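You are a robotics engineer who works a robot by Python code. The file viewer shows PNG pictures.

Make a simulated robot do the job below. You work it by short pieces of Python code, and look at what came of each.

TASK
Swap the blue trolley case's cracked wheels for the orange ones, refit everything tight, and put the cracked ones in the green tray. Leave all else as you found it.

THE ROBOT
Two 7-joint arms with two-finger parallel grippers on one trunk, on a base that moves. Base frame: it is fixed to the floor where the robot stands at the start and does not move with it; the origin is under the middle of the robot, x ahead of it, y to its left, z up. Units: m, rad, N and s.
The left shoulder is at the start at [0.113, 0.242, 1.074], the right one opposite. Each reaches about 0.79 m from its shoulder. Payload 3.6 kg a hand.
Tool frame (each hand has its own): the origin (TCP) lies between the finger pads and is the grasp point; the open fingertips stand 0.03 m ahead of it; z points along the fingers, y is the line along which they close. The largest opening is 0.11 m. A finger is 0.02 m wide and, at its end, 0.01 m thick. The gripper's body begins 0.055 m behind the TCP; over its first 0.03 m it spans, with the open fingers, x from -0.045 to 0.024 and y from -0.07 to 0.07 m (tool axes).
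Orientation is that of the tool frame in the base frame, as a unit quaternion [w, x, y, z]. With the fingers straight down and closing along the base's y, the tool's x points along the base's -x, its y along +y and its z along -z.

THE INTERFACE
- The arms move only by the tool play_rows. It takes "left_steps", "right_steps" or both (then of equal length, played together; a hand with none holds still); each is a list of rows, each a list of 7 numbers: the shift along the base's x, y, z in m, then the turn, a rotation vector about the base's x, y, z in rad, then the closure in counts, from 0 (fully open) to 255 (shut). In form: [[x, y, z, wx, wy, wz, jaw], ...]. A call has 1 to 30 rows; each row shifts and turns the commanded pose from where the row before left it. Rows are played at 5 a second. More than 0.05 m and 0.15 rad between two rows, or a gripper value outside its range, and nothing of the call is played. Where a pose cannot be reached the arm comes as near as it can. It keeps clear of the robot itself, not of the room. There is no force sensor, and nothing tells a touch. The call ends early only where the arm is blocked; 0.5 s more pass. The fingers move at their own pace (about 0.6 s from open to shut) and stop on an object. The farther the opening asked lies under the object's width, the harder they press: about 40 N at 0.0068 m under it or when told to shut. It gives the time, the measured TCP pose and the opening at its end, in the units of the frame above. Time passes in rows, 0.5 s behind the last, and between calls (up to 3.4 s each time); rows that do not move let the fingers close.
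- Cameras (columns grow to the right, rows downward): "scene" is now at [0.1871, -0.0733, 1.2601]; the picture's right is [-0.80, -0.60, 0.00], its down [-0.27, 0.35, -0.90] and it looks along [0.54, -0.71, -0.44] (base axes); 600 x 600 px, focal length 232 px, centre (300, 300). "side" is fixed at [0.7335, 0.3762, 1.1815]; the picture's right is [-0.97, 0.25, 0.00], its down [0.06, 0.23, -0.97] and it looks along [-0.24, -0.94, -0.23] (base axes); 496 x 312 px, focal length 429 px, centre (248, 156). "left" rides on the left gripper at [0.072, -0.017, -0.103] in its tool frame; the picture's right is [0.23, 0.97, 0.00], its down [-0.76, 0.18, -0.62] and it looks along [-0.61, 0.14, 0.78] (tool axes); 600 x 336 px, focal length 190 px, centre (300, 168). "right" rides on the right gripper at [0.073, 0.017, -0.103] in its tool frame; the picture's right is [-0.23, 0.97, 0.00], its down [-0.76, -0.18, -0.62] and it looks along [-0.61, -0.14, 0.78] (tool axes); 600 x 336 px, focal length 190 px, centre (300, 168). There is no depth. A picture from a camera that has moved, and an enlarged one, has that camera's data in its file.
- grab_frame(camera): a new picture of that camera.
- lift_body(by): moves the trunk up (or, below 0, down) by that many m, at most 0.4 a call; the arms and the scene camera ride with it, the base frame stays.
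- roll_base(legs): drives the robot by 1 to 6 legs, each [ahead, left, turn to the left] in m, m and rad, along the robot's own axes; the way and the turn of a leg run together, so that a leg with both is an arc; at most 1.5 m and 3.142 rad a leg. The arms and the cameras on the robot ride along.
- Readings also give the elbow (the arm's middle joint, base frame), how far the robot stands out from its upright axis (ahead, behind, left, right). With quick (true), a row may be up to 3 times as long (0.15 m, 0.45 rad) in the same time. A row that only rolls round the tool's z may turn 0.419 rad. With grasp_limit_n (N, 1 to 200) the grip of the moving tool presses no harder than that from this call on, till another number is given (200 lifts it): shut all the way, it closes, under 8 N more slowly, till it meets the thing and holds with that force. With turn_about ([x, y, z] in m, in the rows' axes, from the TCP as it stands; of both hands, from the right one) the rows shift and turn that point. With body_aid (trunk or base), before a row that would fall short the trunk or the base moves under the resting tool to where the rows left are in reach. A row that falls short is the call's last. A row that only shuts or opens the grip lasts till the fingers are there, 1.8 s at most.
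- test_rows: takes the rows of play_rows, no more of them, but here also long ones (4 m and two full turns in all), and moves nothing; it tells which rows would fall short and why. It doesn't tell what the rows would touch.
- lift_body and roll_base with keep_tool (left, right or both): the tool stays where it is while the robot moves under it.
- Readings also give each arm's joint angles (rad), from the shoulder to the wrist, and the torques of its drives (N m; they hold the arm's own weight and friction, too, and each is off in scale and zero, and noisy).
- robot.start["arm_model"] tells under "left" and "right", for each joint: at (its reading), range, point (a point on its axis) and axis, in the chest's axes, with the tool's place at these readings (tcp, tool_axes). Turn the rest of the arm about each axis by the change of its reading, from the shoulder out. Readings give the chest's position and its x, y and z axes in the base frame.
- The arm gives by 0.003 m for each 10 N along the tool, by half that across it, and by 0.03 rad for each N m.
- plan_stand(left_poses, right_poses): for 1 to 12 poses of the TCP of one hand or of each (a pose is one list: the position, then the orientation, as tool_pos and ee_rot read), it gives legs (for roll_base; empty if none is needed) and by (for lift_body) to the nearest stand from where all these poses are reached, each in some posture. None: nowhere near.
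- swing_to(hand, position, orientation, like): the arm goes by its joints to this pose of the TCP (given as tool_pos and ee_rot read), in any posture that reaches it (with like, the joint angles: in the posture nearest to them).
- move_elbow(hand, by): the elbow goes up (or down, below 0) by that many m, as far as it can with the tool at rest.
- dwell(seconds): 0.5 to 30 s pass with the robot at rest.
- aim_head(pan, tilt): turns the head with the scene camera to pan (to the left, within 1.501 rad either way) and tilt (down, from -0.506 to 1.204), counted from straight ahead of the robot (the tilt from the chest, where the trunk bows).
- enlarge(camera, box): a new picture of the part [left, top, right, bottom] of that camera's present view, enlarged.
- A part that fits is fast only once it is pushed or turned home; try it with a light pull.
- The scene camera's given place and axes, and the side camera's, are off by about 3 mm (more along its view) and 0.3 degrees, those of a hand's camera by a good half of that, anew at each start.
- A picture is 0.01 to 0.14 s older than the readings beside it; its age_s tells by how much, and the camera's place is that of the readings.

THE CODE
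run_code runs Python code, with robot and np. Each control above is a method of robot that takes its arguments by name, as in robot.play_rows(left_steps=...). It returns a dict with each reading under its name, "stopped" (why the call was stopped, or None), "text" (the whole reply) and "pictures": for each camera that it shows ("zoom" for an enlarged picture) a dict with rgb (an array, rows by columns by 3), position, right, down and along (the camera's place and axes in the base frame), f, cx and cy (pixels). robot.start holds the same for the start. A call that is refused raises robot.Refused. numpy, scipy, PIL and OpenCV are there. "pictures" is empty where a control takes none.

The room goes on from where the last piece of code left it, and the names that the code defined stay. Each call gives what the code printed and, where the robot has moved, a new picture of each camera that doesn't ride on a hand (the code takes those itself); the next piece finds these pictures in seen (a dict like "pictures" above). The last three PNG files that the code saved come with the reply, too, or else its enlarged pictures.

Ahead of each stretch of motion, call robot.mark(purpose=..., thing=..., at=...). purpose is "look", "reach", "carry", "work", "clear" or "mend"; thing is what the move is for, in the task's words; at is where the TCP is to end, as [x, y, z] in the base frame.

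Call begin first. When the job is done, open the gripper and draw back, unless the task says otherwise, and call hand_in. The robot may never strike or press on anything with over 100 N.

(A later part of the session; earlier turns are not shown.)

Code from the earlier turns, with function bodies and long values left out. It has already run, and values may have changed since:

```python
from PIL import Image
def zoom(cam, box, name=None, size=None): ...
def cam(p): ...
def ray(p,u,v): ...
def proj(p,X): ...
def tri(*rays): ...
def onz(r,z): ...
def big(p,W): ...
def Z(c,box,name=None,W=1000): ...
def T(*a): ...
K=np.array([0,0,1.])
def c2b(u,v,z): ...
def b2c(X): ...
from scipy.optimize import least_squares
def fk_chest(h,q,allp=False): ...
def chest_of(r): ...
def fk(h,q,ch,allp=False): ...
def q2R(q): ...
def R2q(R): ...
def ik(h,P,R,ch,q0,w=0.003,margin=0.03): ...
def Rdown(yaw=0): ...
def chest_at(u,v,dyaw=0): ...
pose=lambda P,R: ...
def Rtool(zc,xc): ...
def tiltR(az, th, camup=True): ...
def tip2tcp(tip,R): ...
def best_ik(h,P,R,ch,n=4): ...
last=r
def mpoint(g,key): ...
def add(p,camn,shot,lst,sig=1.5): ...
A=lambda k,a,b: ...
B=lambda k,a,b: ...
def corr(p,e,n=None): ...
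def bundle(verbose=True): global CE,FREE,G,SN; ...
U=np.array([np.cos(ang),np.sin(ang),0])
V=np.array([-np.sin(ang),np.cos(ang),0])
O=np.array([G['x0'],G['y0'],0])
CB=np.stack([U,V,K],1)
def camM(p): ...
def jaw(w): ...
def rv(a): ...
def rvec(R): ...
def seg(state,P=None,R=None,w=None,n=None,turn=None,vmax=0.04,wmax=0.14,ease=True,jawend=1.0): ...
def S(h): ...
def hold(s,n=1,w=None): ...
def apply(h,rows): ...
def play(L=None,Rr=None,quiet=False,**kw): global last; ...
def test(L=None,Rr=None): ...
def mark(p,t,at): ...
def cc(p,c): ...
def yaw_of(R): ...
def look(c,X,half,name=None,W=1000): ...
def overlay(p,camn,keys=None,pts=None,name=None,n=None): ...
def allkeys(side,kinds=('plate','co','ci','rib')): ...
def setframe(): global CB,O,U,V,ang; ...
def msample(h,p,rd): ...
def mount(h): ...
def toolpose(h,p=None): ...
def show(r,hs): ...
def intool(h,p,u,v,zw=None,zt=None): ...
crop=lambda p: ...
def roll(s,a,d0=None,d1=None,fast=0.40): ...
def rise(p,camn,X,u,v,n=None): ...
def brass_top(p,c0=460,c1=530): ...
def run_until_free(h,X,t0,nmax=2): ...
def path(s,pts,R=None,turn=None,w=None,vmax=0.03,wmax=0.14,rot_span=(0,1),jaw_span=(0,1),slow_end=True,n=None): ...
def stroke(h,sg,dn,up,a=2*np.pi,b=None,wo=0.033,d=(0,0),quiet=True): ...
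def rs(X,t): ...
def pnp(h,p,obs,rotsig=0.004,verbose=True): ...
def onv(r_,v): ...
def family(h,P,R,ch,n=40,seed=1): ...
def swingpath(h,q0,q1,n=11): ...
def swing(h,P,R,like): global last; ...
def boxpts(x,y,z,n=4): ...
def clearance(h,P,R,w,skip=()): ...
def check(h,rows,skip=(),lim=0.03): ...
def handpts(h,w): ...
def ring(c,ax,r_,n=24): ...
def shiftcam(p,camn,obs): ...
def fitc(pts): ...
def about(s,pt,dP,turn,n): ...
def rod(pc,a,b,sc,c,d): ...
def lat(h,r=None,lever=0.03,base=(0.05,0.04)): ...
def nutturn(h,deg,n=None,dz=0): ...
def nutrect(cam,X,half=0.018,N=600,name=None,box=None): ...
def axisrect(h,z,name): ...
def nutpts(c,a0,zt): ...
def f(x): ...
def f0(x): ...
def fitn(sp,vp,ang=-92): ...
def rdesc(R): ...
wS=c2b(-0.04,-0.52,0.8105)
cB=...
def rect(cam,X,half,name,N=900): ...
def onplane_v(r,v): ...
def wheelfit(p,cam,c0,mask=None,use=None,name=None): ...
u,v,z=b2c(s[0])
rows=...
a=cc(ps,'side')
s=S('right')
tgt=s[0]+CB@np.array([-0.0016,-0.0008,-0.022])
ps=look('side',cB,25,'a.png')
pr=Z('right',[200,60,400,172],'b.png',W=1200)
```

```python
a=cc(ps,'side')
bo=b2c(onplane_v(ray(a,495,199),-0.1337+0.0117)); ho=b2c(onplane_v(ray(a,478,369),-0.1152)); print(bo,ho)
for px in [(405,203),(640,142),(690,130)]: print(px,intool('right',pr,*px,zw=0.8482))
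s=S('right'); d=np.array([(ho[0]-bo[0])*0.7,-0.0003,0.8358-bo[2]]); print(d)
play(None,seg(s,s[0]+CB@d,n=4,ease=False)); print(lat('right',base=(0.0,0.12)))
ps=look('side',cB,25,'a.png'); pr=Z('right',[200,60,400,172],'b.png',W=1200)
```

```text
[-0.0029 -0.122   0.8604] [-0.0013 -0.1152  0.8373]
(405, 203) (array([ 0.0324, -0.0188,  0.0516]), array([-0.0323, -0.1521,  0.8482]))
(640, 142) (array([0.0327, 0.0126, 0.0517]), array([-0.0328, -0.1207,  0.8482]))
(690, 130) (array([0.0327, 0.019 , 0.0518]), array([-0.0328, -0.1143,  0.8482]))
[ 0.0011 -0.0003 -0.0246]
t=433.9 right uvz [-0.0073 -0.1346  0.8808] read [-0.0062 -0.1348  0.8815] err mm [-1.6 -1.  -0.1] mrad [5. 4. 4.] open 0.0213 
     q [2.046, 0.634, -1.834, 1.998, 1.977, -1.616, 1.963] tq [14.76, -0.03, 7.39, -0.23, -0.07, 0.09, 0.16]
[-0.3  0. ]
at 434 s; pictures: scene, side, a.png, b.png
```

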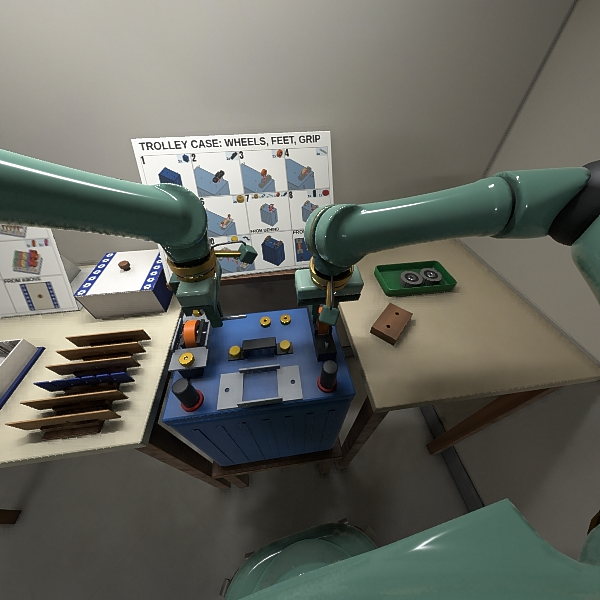

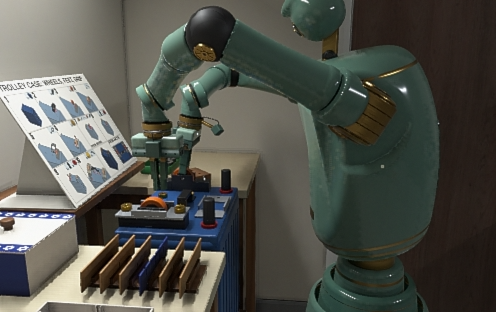

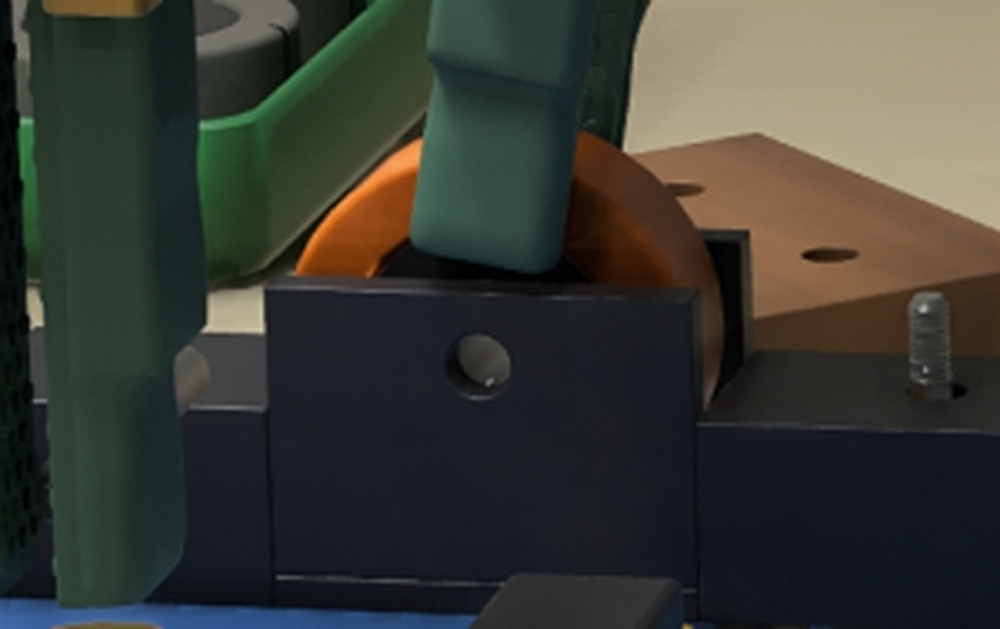

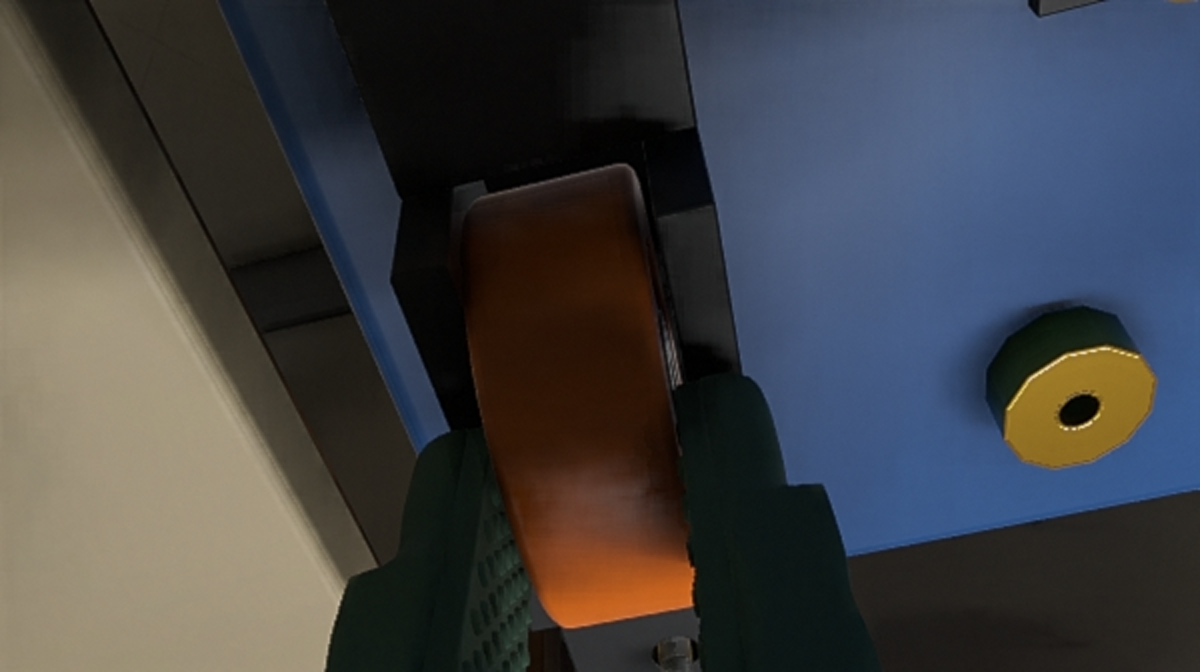

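```python
s=S('right'); u,v,z=b2c(s[0]); tgt=c2b(-0.03,-0.325,0.925)
rows=seg(s,s[0]-K*0.001,n=1)+hold(s,1,w=0.036)+seg(s,s[0]+K*0.025,n=2)+path(s,[c2b(u-0.003,v-0.03,0.925),tgt],vmax=0.045)
print(check('right',rows,skip=('case',)))
mark('clear','second orange wheel',tgt); play(None,rows)
ps=look('side',c2b(-0.001,-0.115,0.8375),9,None); Image.fromarray((255*(ps['rgb']/255.)**0.55).astype(np.uint8)).save('a.png')
ps2=look('side',cB,25,'b.png'); pc=look('scene',c2b(0,-0.13,0.845),25,'c.png')
```

```text
{'hB': (0.002, 1), 'wB': (0.0, 0)}
t=436.6 right uvz [-0.0294 -0.3264  0.9256] read [-0.0312 -0.3252  0.9262] err mm [ 0.6 -1.4  0.6] mrad [ 7.  1. -3.] open 0.0365 
     q [2.18, 1.271, -1.815, 2.194, 2.117, -1.796, 1.597] tq [9.93, -3.12, 6.76, -0.68, -0.07, 0.05, 0.15]
at 437 s; pictures: scene, side, a.png, b.png, c.png
```

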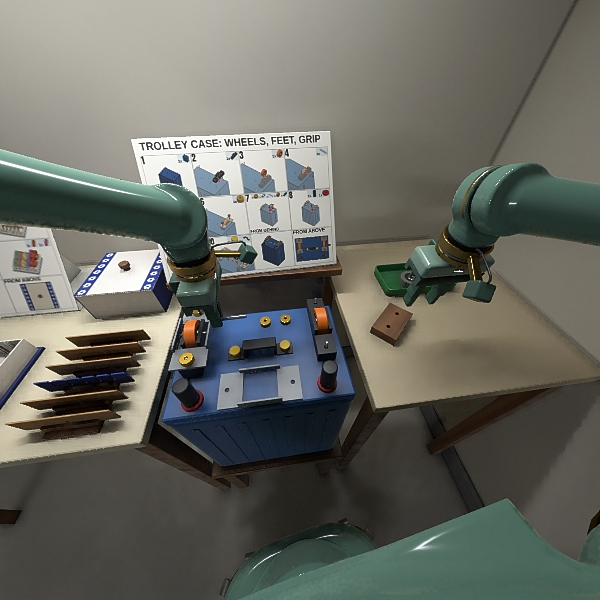

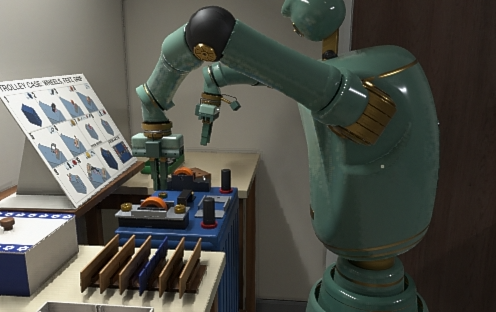

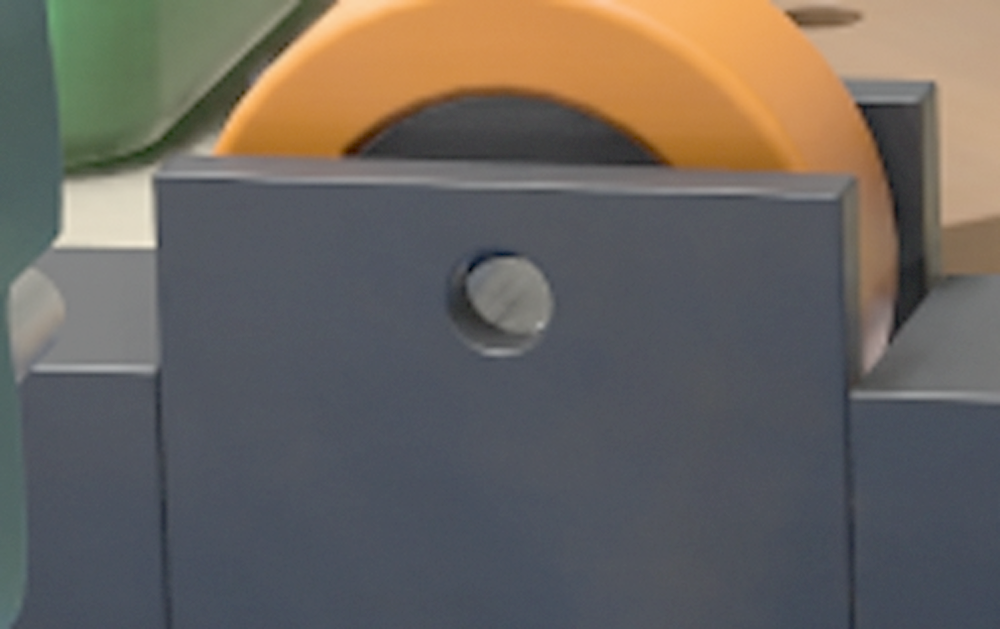

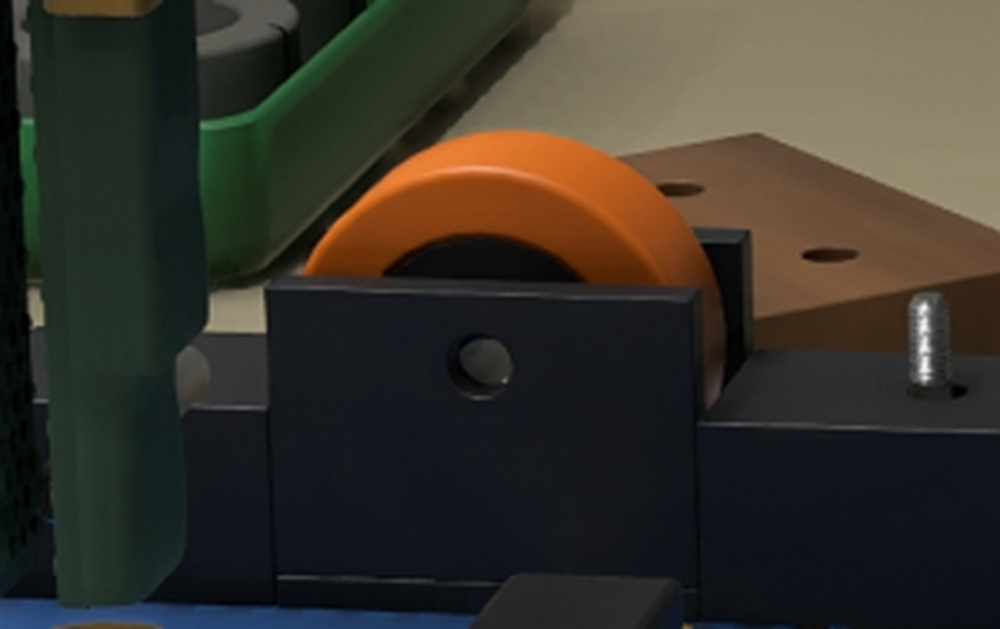

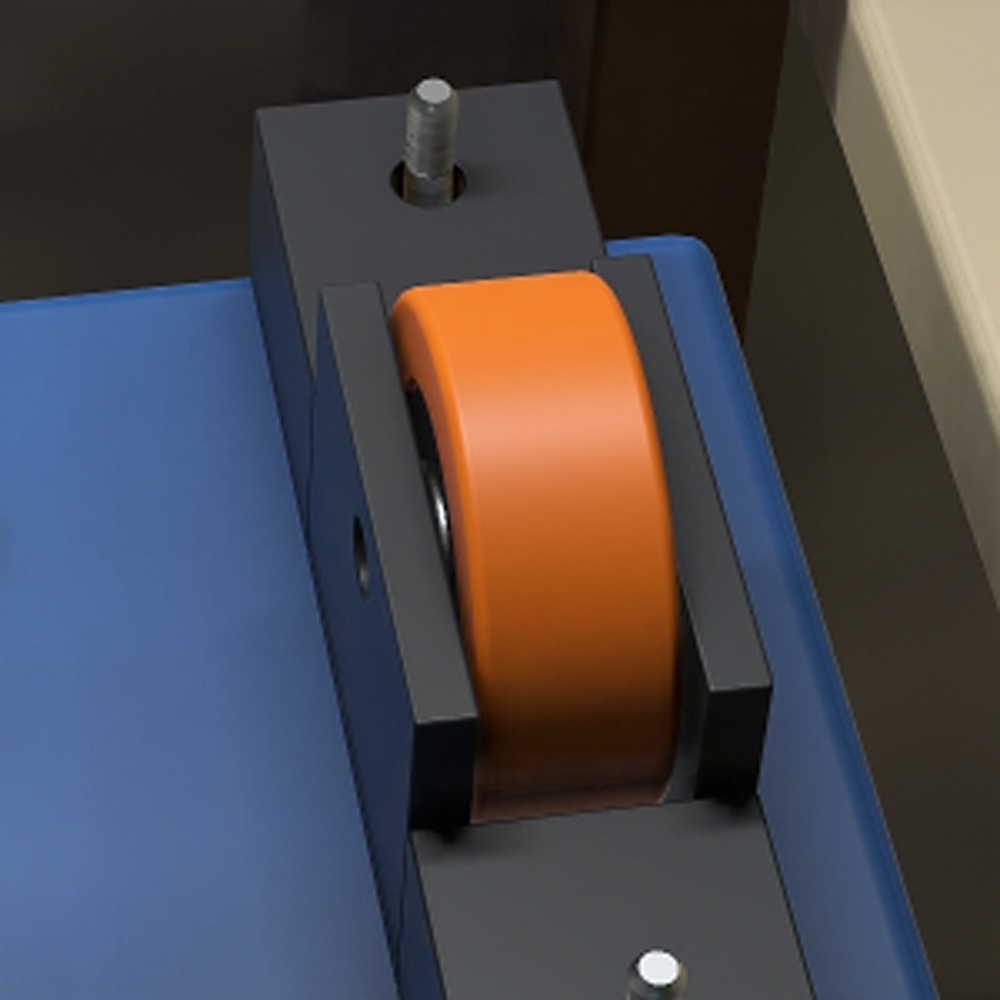

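```python
a=cc(ps,'side'); a2=cc(ps2,'side'); b=cc(pc,'scene')
H,e=tri(ray(a,500,302),ray(b,361,558)); print('hole',b2c(H),e)
for n_,sp,cp in [('cheek near',(843,197),(415,724)),('cheek far',(156,178),(322,287))]:
    X,e=tri(ray(a,*sp),ray(b,*cp)); print(n_,b2c(X),e)
vH=b2c(H)[1]
Q=np.array([b2c(onplane_v(ray(a,*px),vH-0.0085))[[0,2]] for px in [(345,153),(400,112),(450,94),(500,89),(550,97),(600,117),(668,164)]])
r=least_squares(lambda x:np.linalg.norm(Q-x,axis=1)-0.0189,[0,0.836],x_scale=.001); print('bore',np.round(r.x,4),np.round(r.fun*1000,2))
print('hole on face',b2c(onplane_v(ray(a,500,302),vH)))
pl=Z('left',[150,0,450,168],'a.png',W=1200); print(intool('left',pl,703,214,zt=0.0198),intool('left',pl,703,214,zt=0.0188))
look('side',c2b(0,0.02,0.877),25,'b.png'); look('scene',c2b(0,0.03,0.877),25,'c.png');
```

```text
hole [-0.0013 -0.1157  0.8376] [0.2, 0.2]
cheek near [-0.0322 -0.1157  0.8482] [0.4, 0.4]
cheek far [ 0.0294 -0.1162  0.8479] [0.3, 0.3]
bore [-0.0001  0.8356] [ 0.22  0.02 -0.04 -0.05 -0.15 -0.18  0.37]
hole on face [-0.0015 -0.1157  0.8375]
(array([0.0584, 0.0008, 0.0198]), array([-0.001 ,  0.0194,  0.8767])) (array([0.0585, 0.0007, 0.0188]), array([-0.0009,  0.0193,  0.8777]))
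at 437 s; pictures: a.png, b.png, c.png
```

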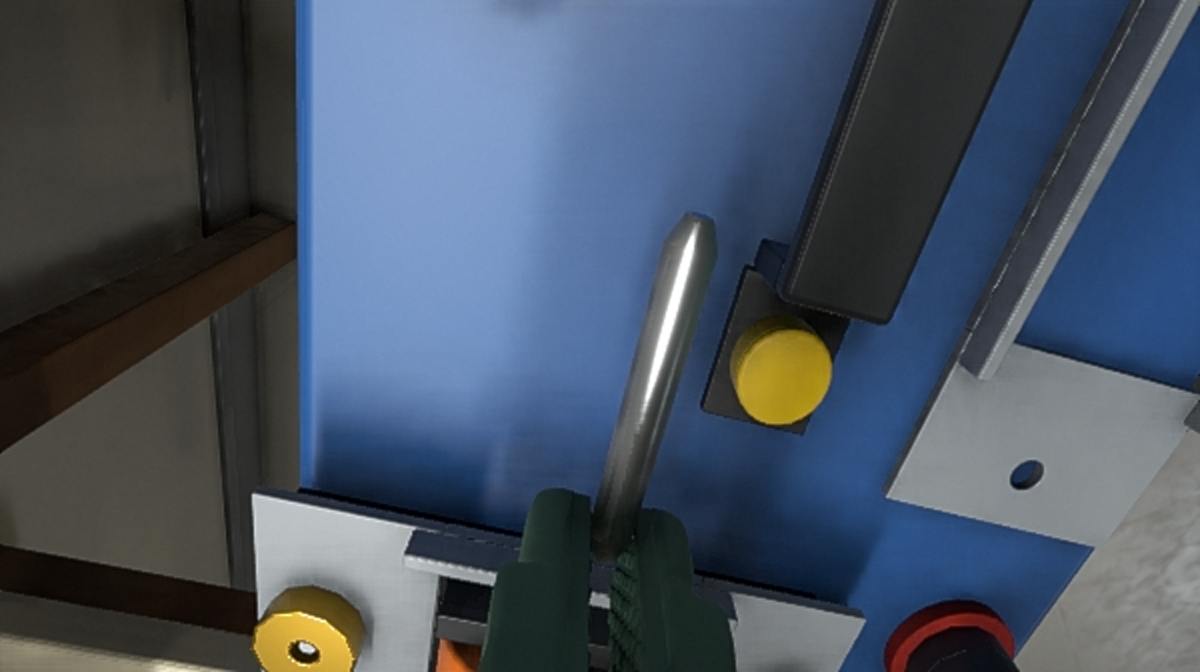

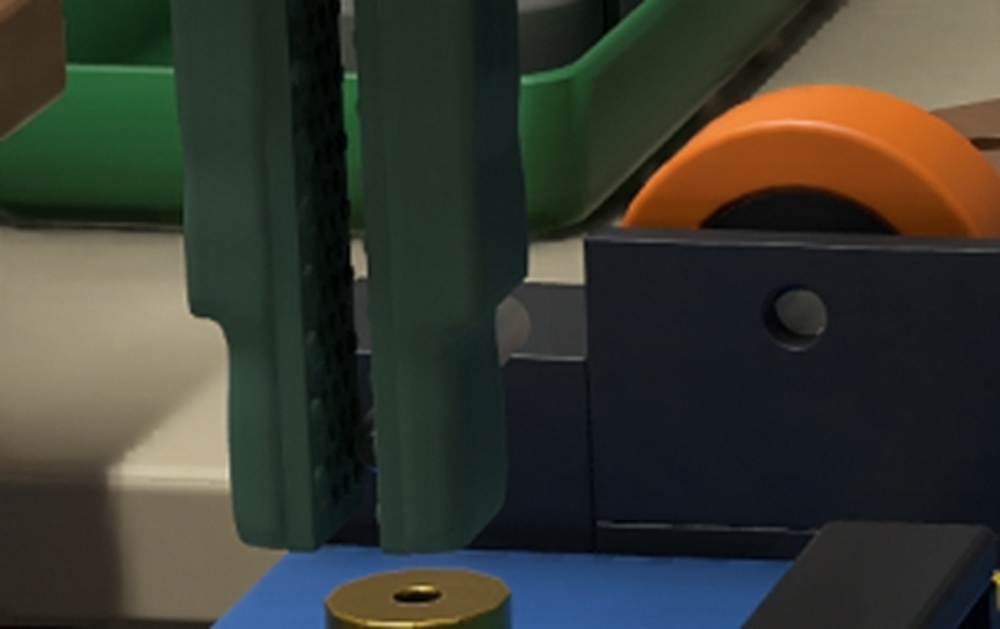

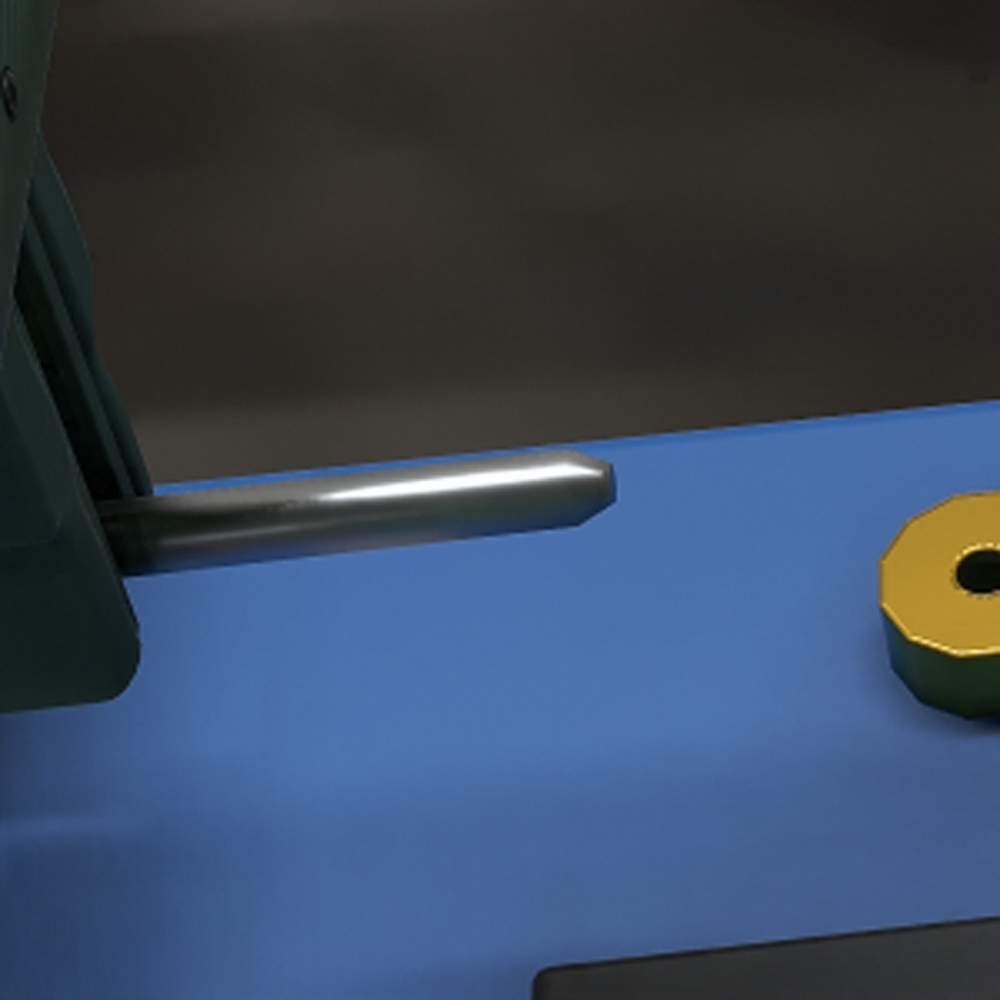

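```python
s=S('left'); tgt=c2b(0.0003,-0.0525,0.8538)
rows=path(s,[c2b(0.0003,-0.01,0.868),c2b(0.0003,-0.035,0.8545),tgt],vmax=0.03)
print(check('left',rows,skip=('case',)))
mark('carry','axle of the right wheel',tgt); play(rows)
pl=Z('left',[270,0,420,84],'a.png',W=1200); pc=look('scene',c2b(0,-0.112,0.8375),14,'b.png'); ps=look('side',c2b(-0.001,-0.115,0.8375),14,'c.png')
```

```text
{'hA': (0.026, 0), 'handle': (0.015, 5)}
t=438.3 left uvz [ 0.0001 -0.0527  0.8565] read [-0.0013 -0.0543  0.8553] err mm [-0.2 -0.2  2.7] mrad [-1.  2.  5.] open 0.0066 
     q [2.227, -0.143, -2.206, 1.34, 2.532, -1.244, 2.991] tq [15.79, 4.23, 4.69, -3.87, 0.01, 0.07, -0.17]
at 438 s; pictures: scene, side, a.png, b.png, c.png
```

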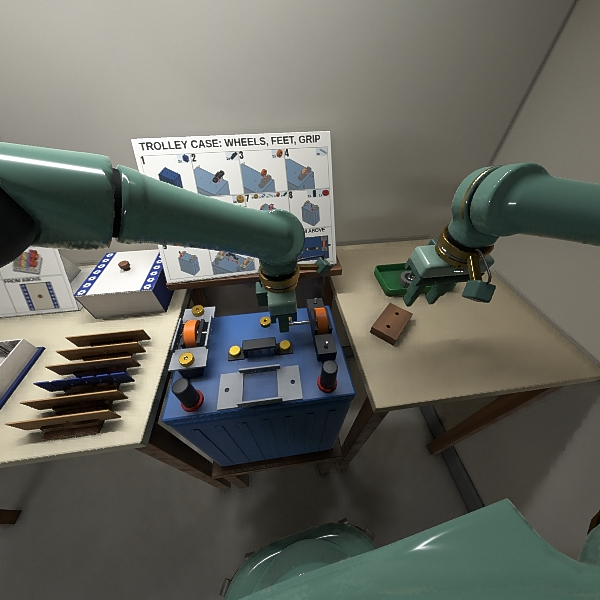

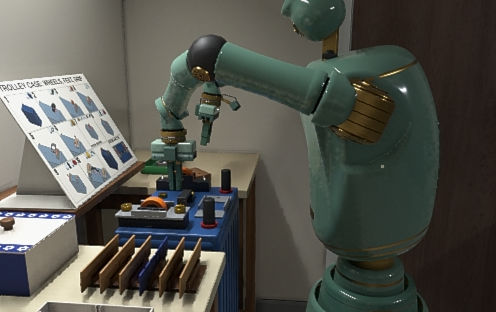

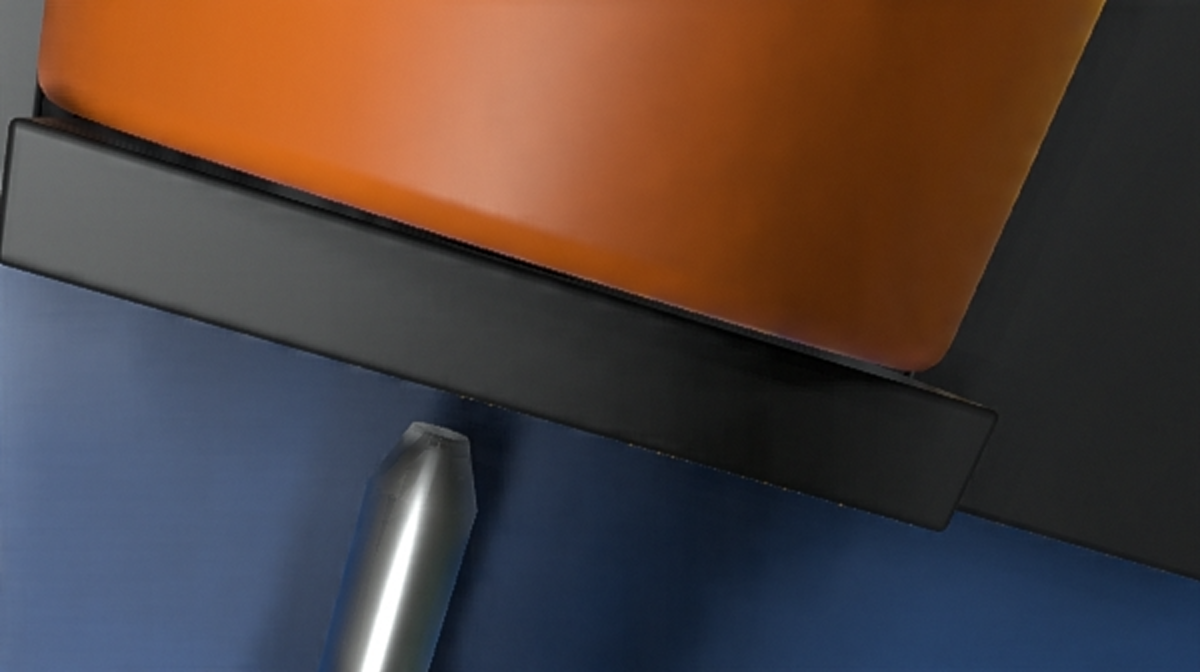

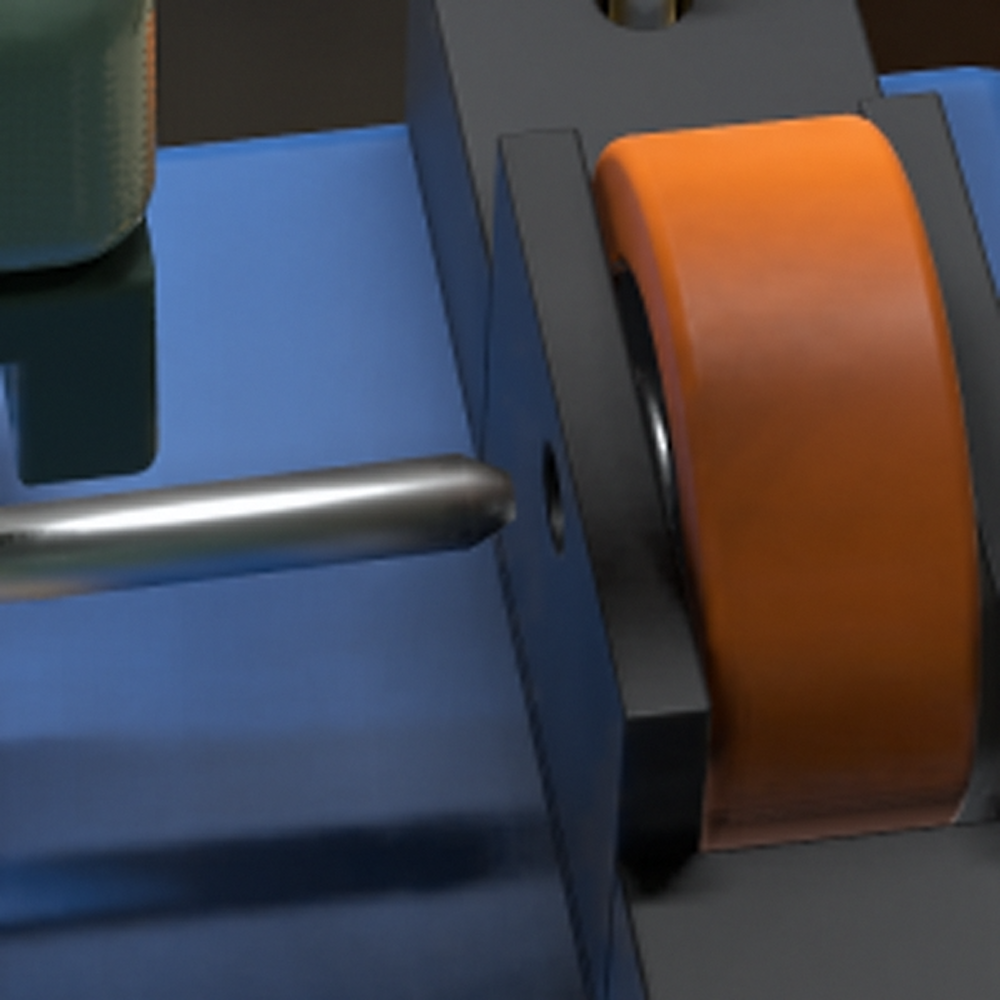

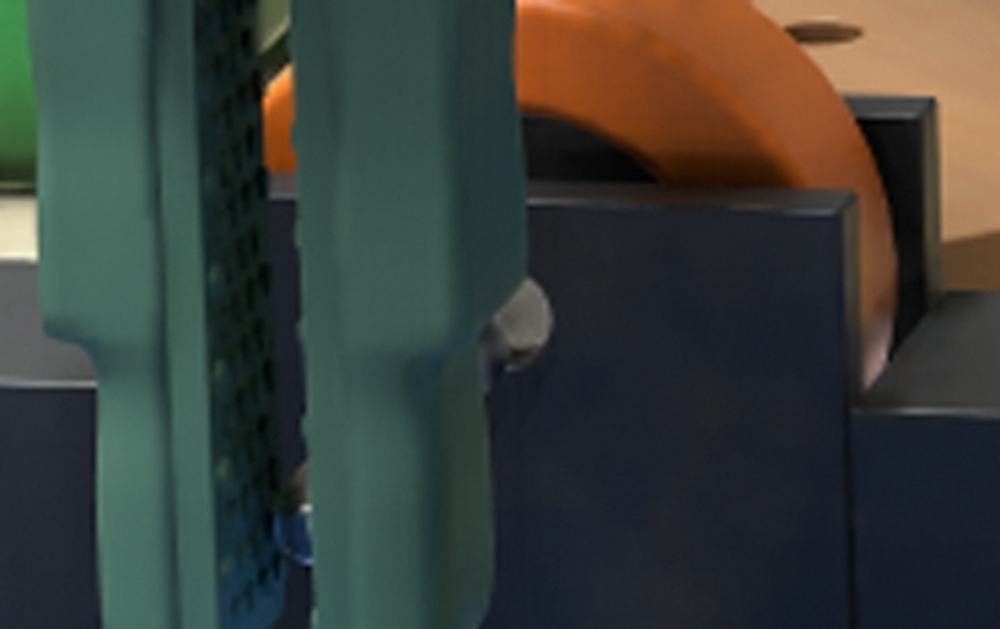

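```python
t_=intool('left',pl,440,430,zt=0.0198)[1]; c1=intool('left',pl,0,263,zw=0.8482)[1]; c2=intool('left',pl,945,530,zw=0.8482)[1]
print(t_,c1,c2,'tip-hole u',t_[0]-(c1[0]+c2[0])/2,'v',t_[1]-(c1[1]+c2[1])/2)
b=cc(pc,'scene'); Hh=onplane_v(ray(b,554,496),-0.1157)
du=t_[0]-(c1[0]+c2[0])/2
def onplane_u(r,u):
    o,d=r; return o+d*((u-(o-O)@U)/(d@U))
print('hole',b2c(onplane_u(ray(b,554,496),-0.0014)),'tip',b2c(onplane_u(ray(b,513,496),-0.0014+du)))
```

```text
[-0.0001 -0.1109  0.8368] [ 0.0296 -0.1142  0.8482] [-0.0323 -0.1143  0.8482] tip-hole u 0.0012388172195119387 v 0.003351066936843186
hole [-0.0014 -0.1157  0.8383] tip [-0.0002 -0.1125  0.8373]
at 438 s; pictures: none, as the robot has not moved
```

```python
s=S('left'); mark('work','axle of the right wheel',s[0]-V*0.053)
play(seg(s,s[0]-V*0.0145,n=5,ease=False)); print(lat('left'))
pl=Z('left',[225,0,450,126],'a.png',W=1200); pc=look('scene',c2b(0,-0.12,0.8375),25,'b.png'); ps=look('side',c2b(-0.001,-0.115,0.8375),14,'c.png')
```

```text
t=439.5 left uvz [-0.0004 -0.0665  0.8558] read [-0.0002 -0.0667  0.8573] err mm [-0.7  0.5  2. ] mrad [2. 1. 4.] open 0.0066 
     q [2.218, -0.18, -2.199, 1.304, 2.545, -1.26, 3.002] tq [15.13, 3.64, 4.68, -4.28, 0.03, 0.07, -0.1]
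[-0.2  0.1]
at 440 s; pictures: scene, side, a.png, b.png, c.png
```

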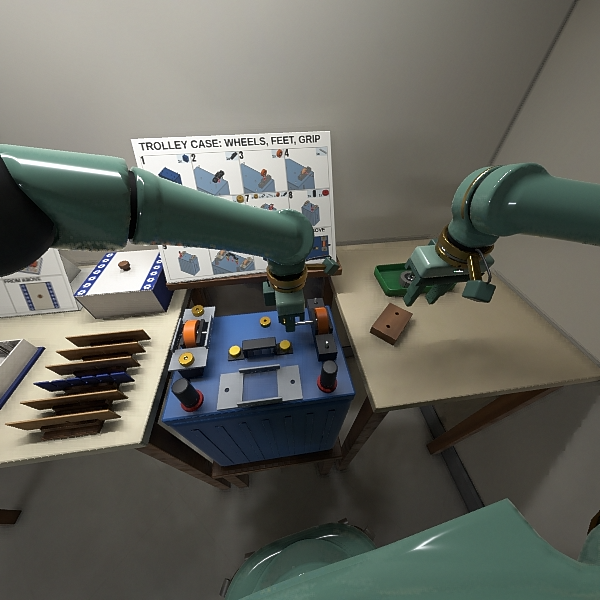

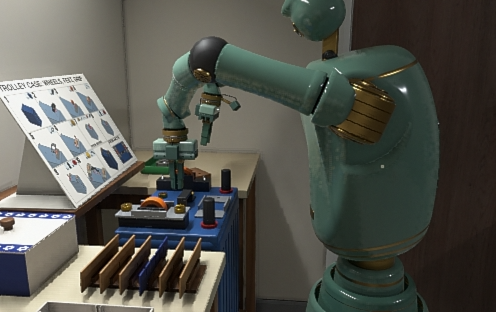

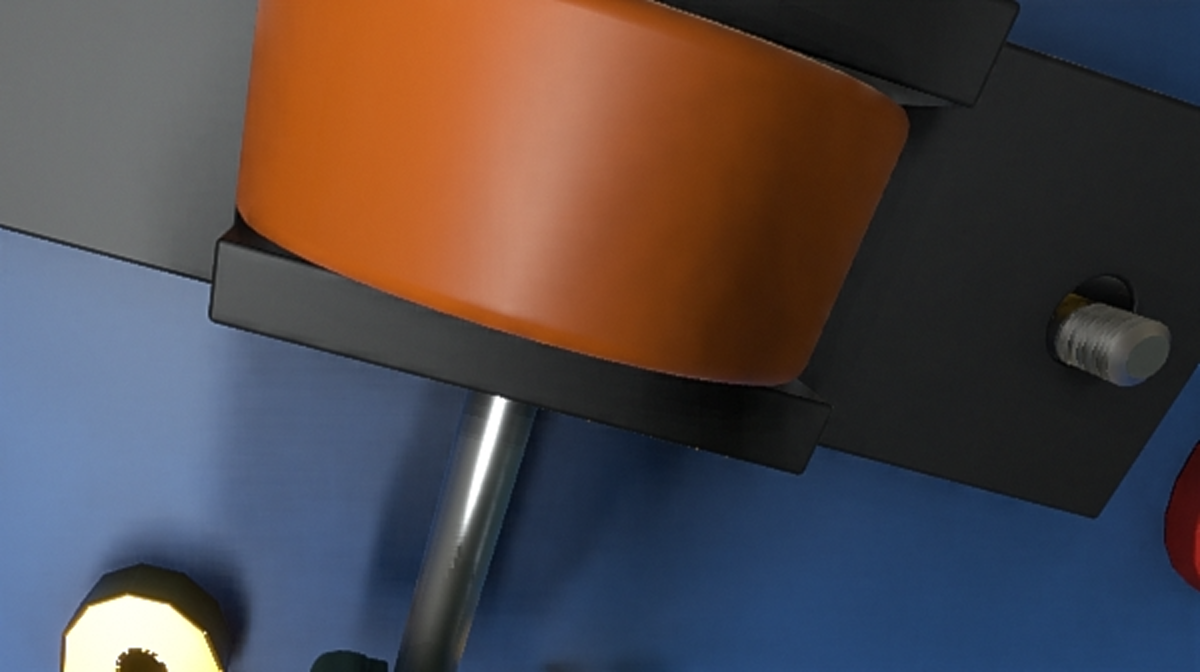

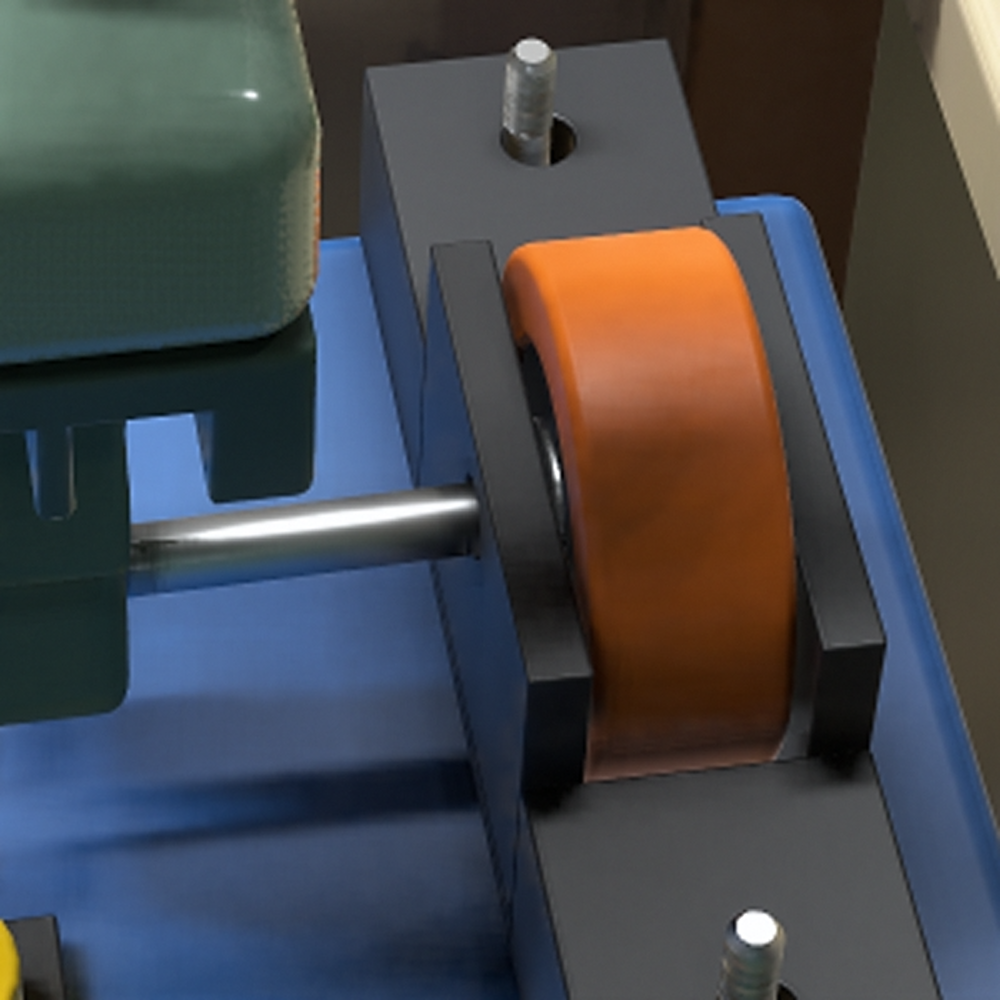

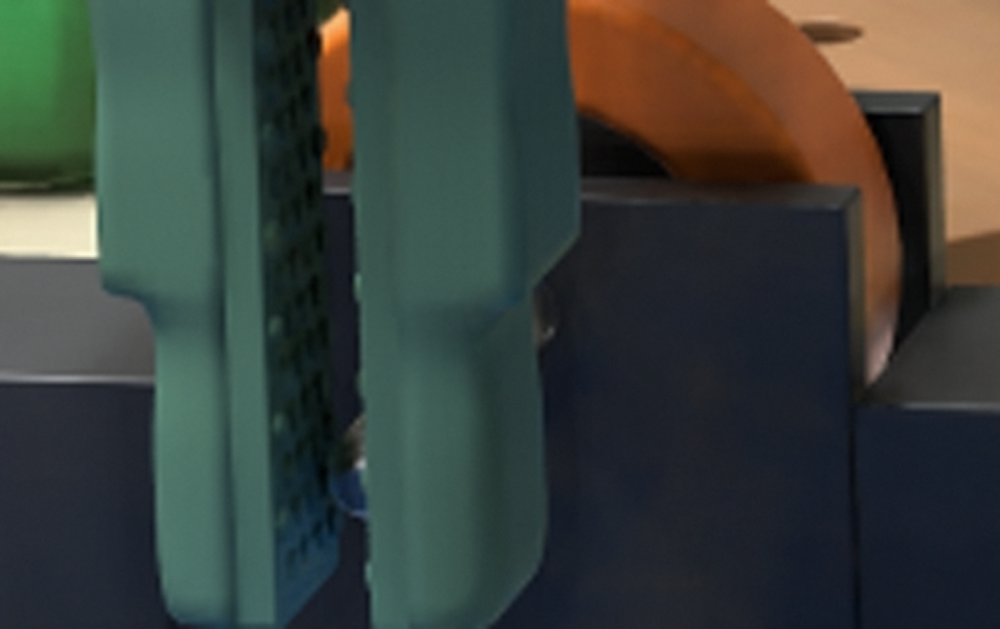

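```python
s=S('left'); play(seg(s,s[0]+CB@np.array([-0.0004,-0.008,0.0004]),n=3,ease=False)); f_=lat('left'); print(f_)
if abs(f_[1])<4:
    s=S('left'); play(seg(s,s[0]+CB@np.array([-0.0002,-0.019,0.0003]),n=5,ease=False)); f_=lat('left'); print(f_)
pl=Z('left',[150,0,450,168],'a.png',W=1200); pc=look('scene',c2b(0,-0.13,0.8375),25,'b.png'); pr=look('right',c2b(0,-0.155,0.8375),50,'c.png')
```

```text
t=440.7 left uvz [-0.0005 -0.0753  0.8561] read [-0.0005 -0.0758  0.8561] err mm [-0.4 -0.3  1.9] mrad [-1.  1.  6.] open 0.0066 
     q [2.21, -0.201, -2.194, 1.278, 2.553, -1.269, 3.007] tq [14.81, 4.34, 4.29, -3.53, 0.06, 0.08, -0.14]
[-0.1  0.2]
t=442.2 left uvz [-0.0017 -0.0946  0.8566] read [-0.0002 -0.0951  0.8573] err mm [-1.4 -0.6  2.1] mrad [1. 3. 7.] open 0.0066 
     q [2.194, -0.255, -2.182, 1.208, 2.578, -1.304, 3.018] tq [15.13, 3.83, 4.51, -4.53, 0.14, 0.01, -0.19]
[ 0.6 -0.1]
at 442 s; pictures: scene, side, a.png, b.png, c.png
```

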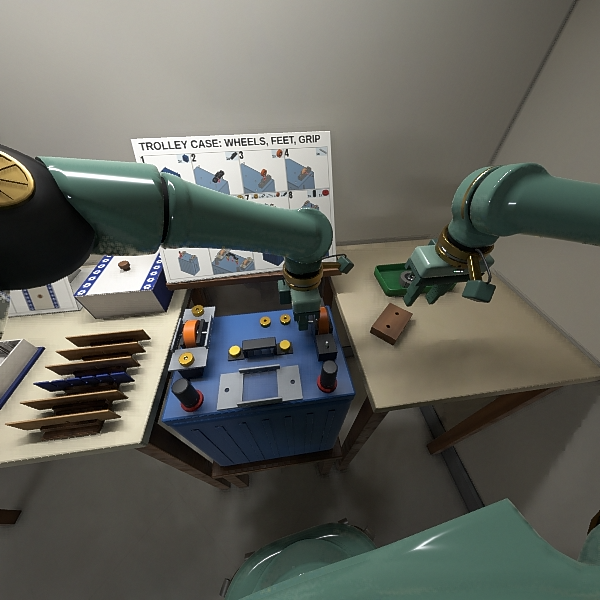

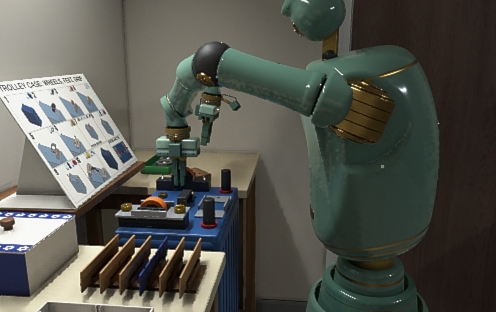

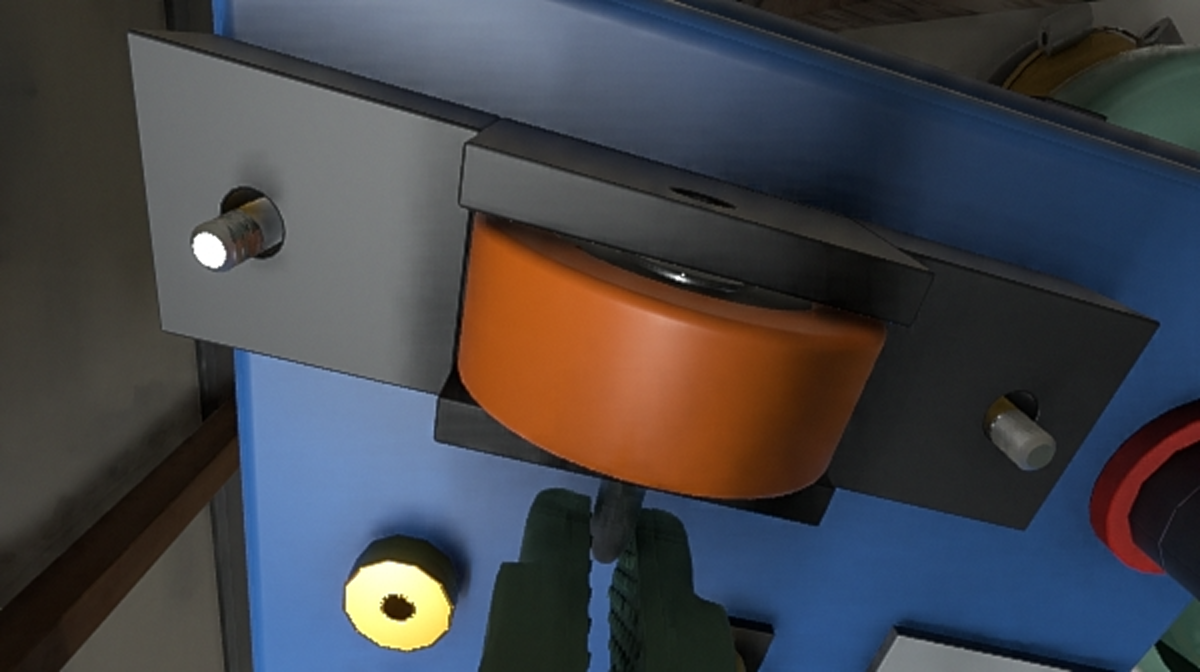

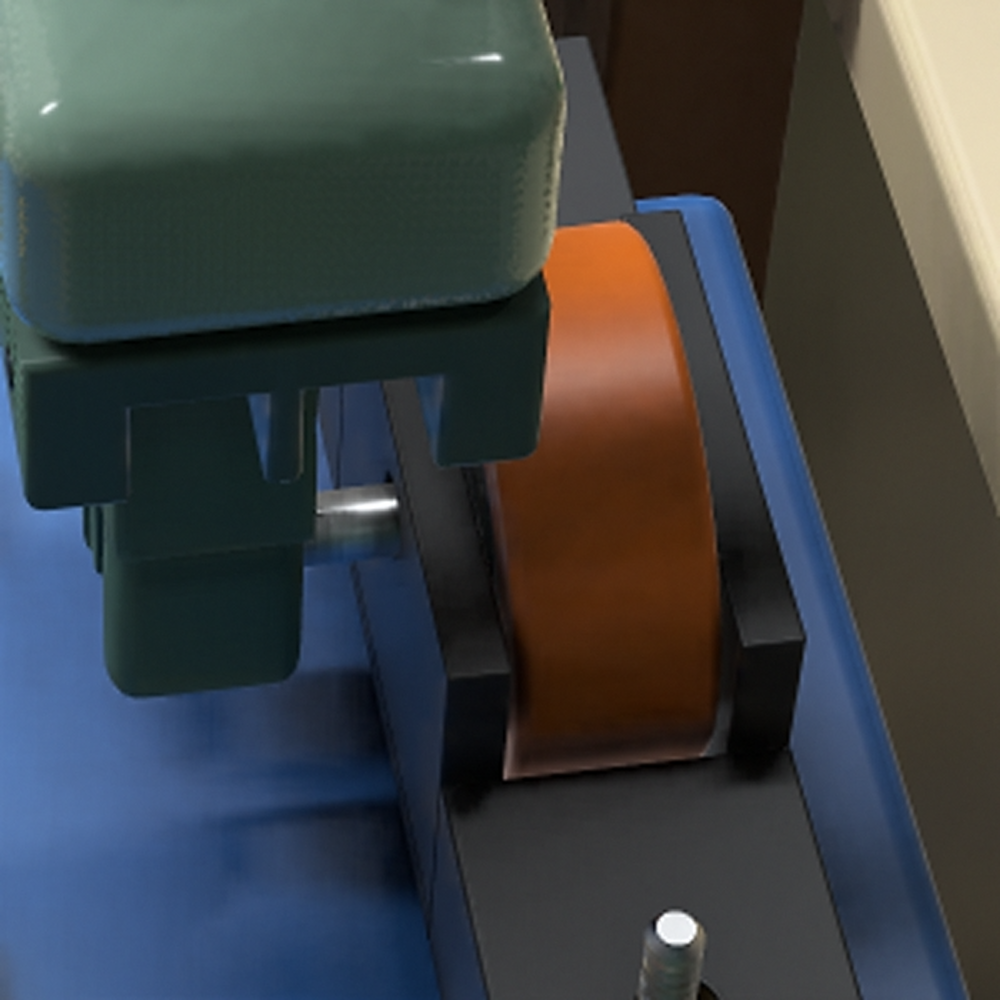

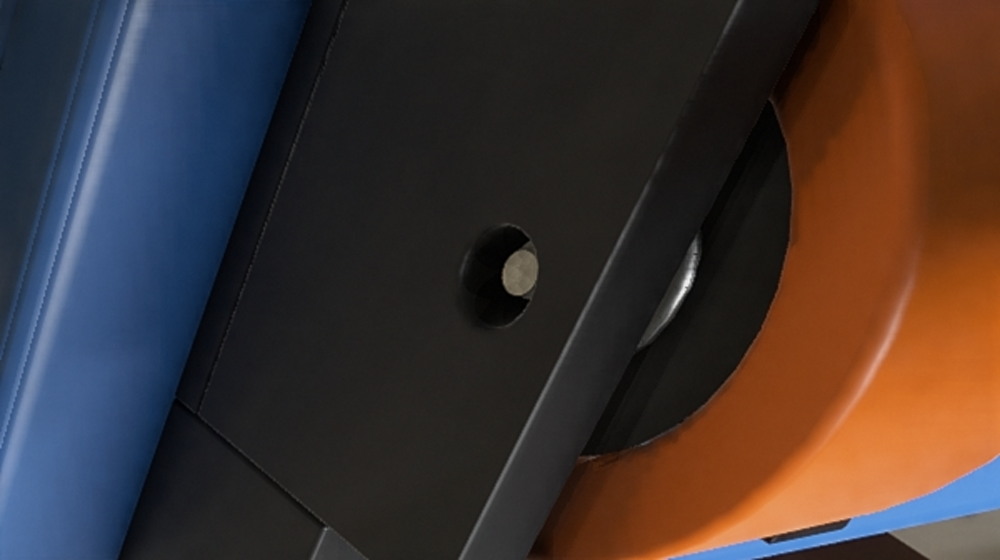

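```python
s=S('left'); play(seg(s,s[0]+CB@np.array([0.0002,-0.0105,0.0]),n=3,ease=False)); print(lat('left'))
pl=Z('left',[150,0,450,168],'a.png',W=1200); pc=look('scene',c2b(0,-0.14,0.8375),25,'b.png'); pr=look('right',c2b(0,-0.155,0.8375),50,'c.png')
```

```text
t=443.2 left uvz [-0.0006 -0.1038  0.8562] read [-0.001  -0.1039  0.8563] err mm [-0.5  0.7  1.7] mrad [-0.  2.  5.] open 0.0066 
     q [2.183, -0.281, -2.176, 1.173, 2.587, -1.319, 3.023] tq [14.2, 3.08, 4.32, -3.93, 0.08, 0.28, -0.11]
[-0.5  1.2]
at 443 s; pictures: scene, side, a.png, b.png, c.png
```

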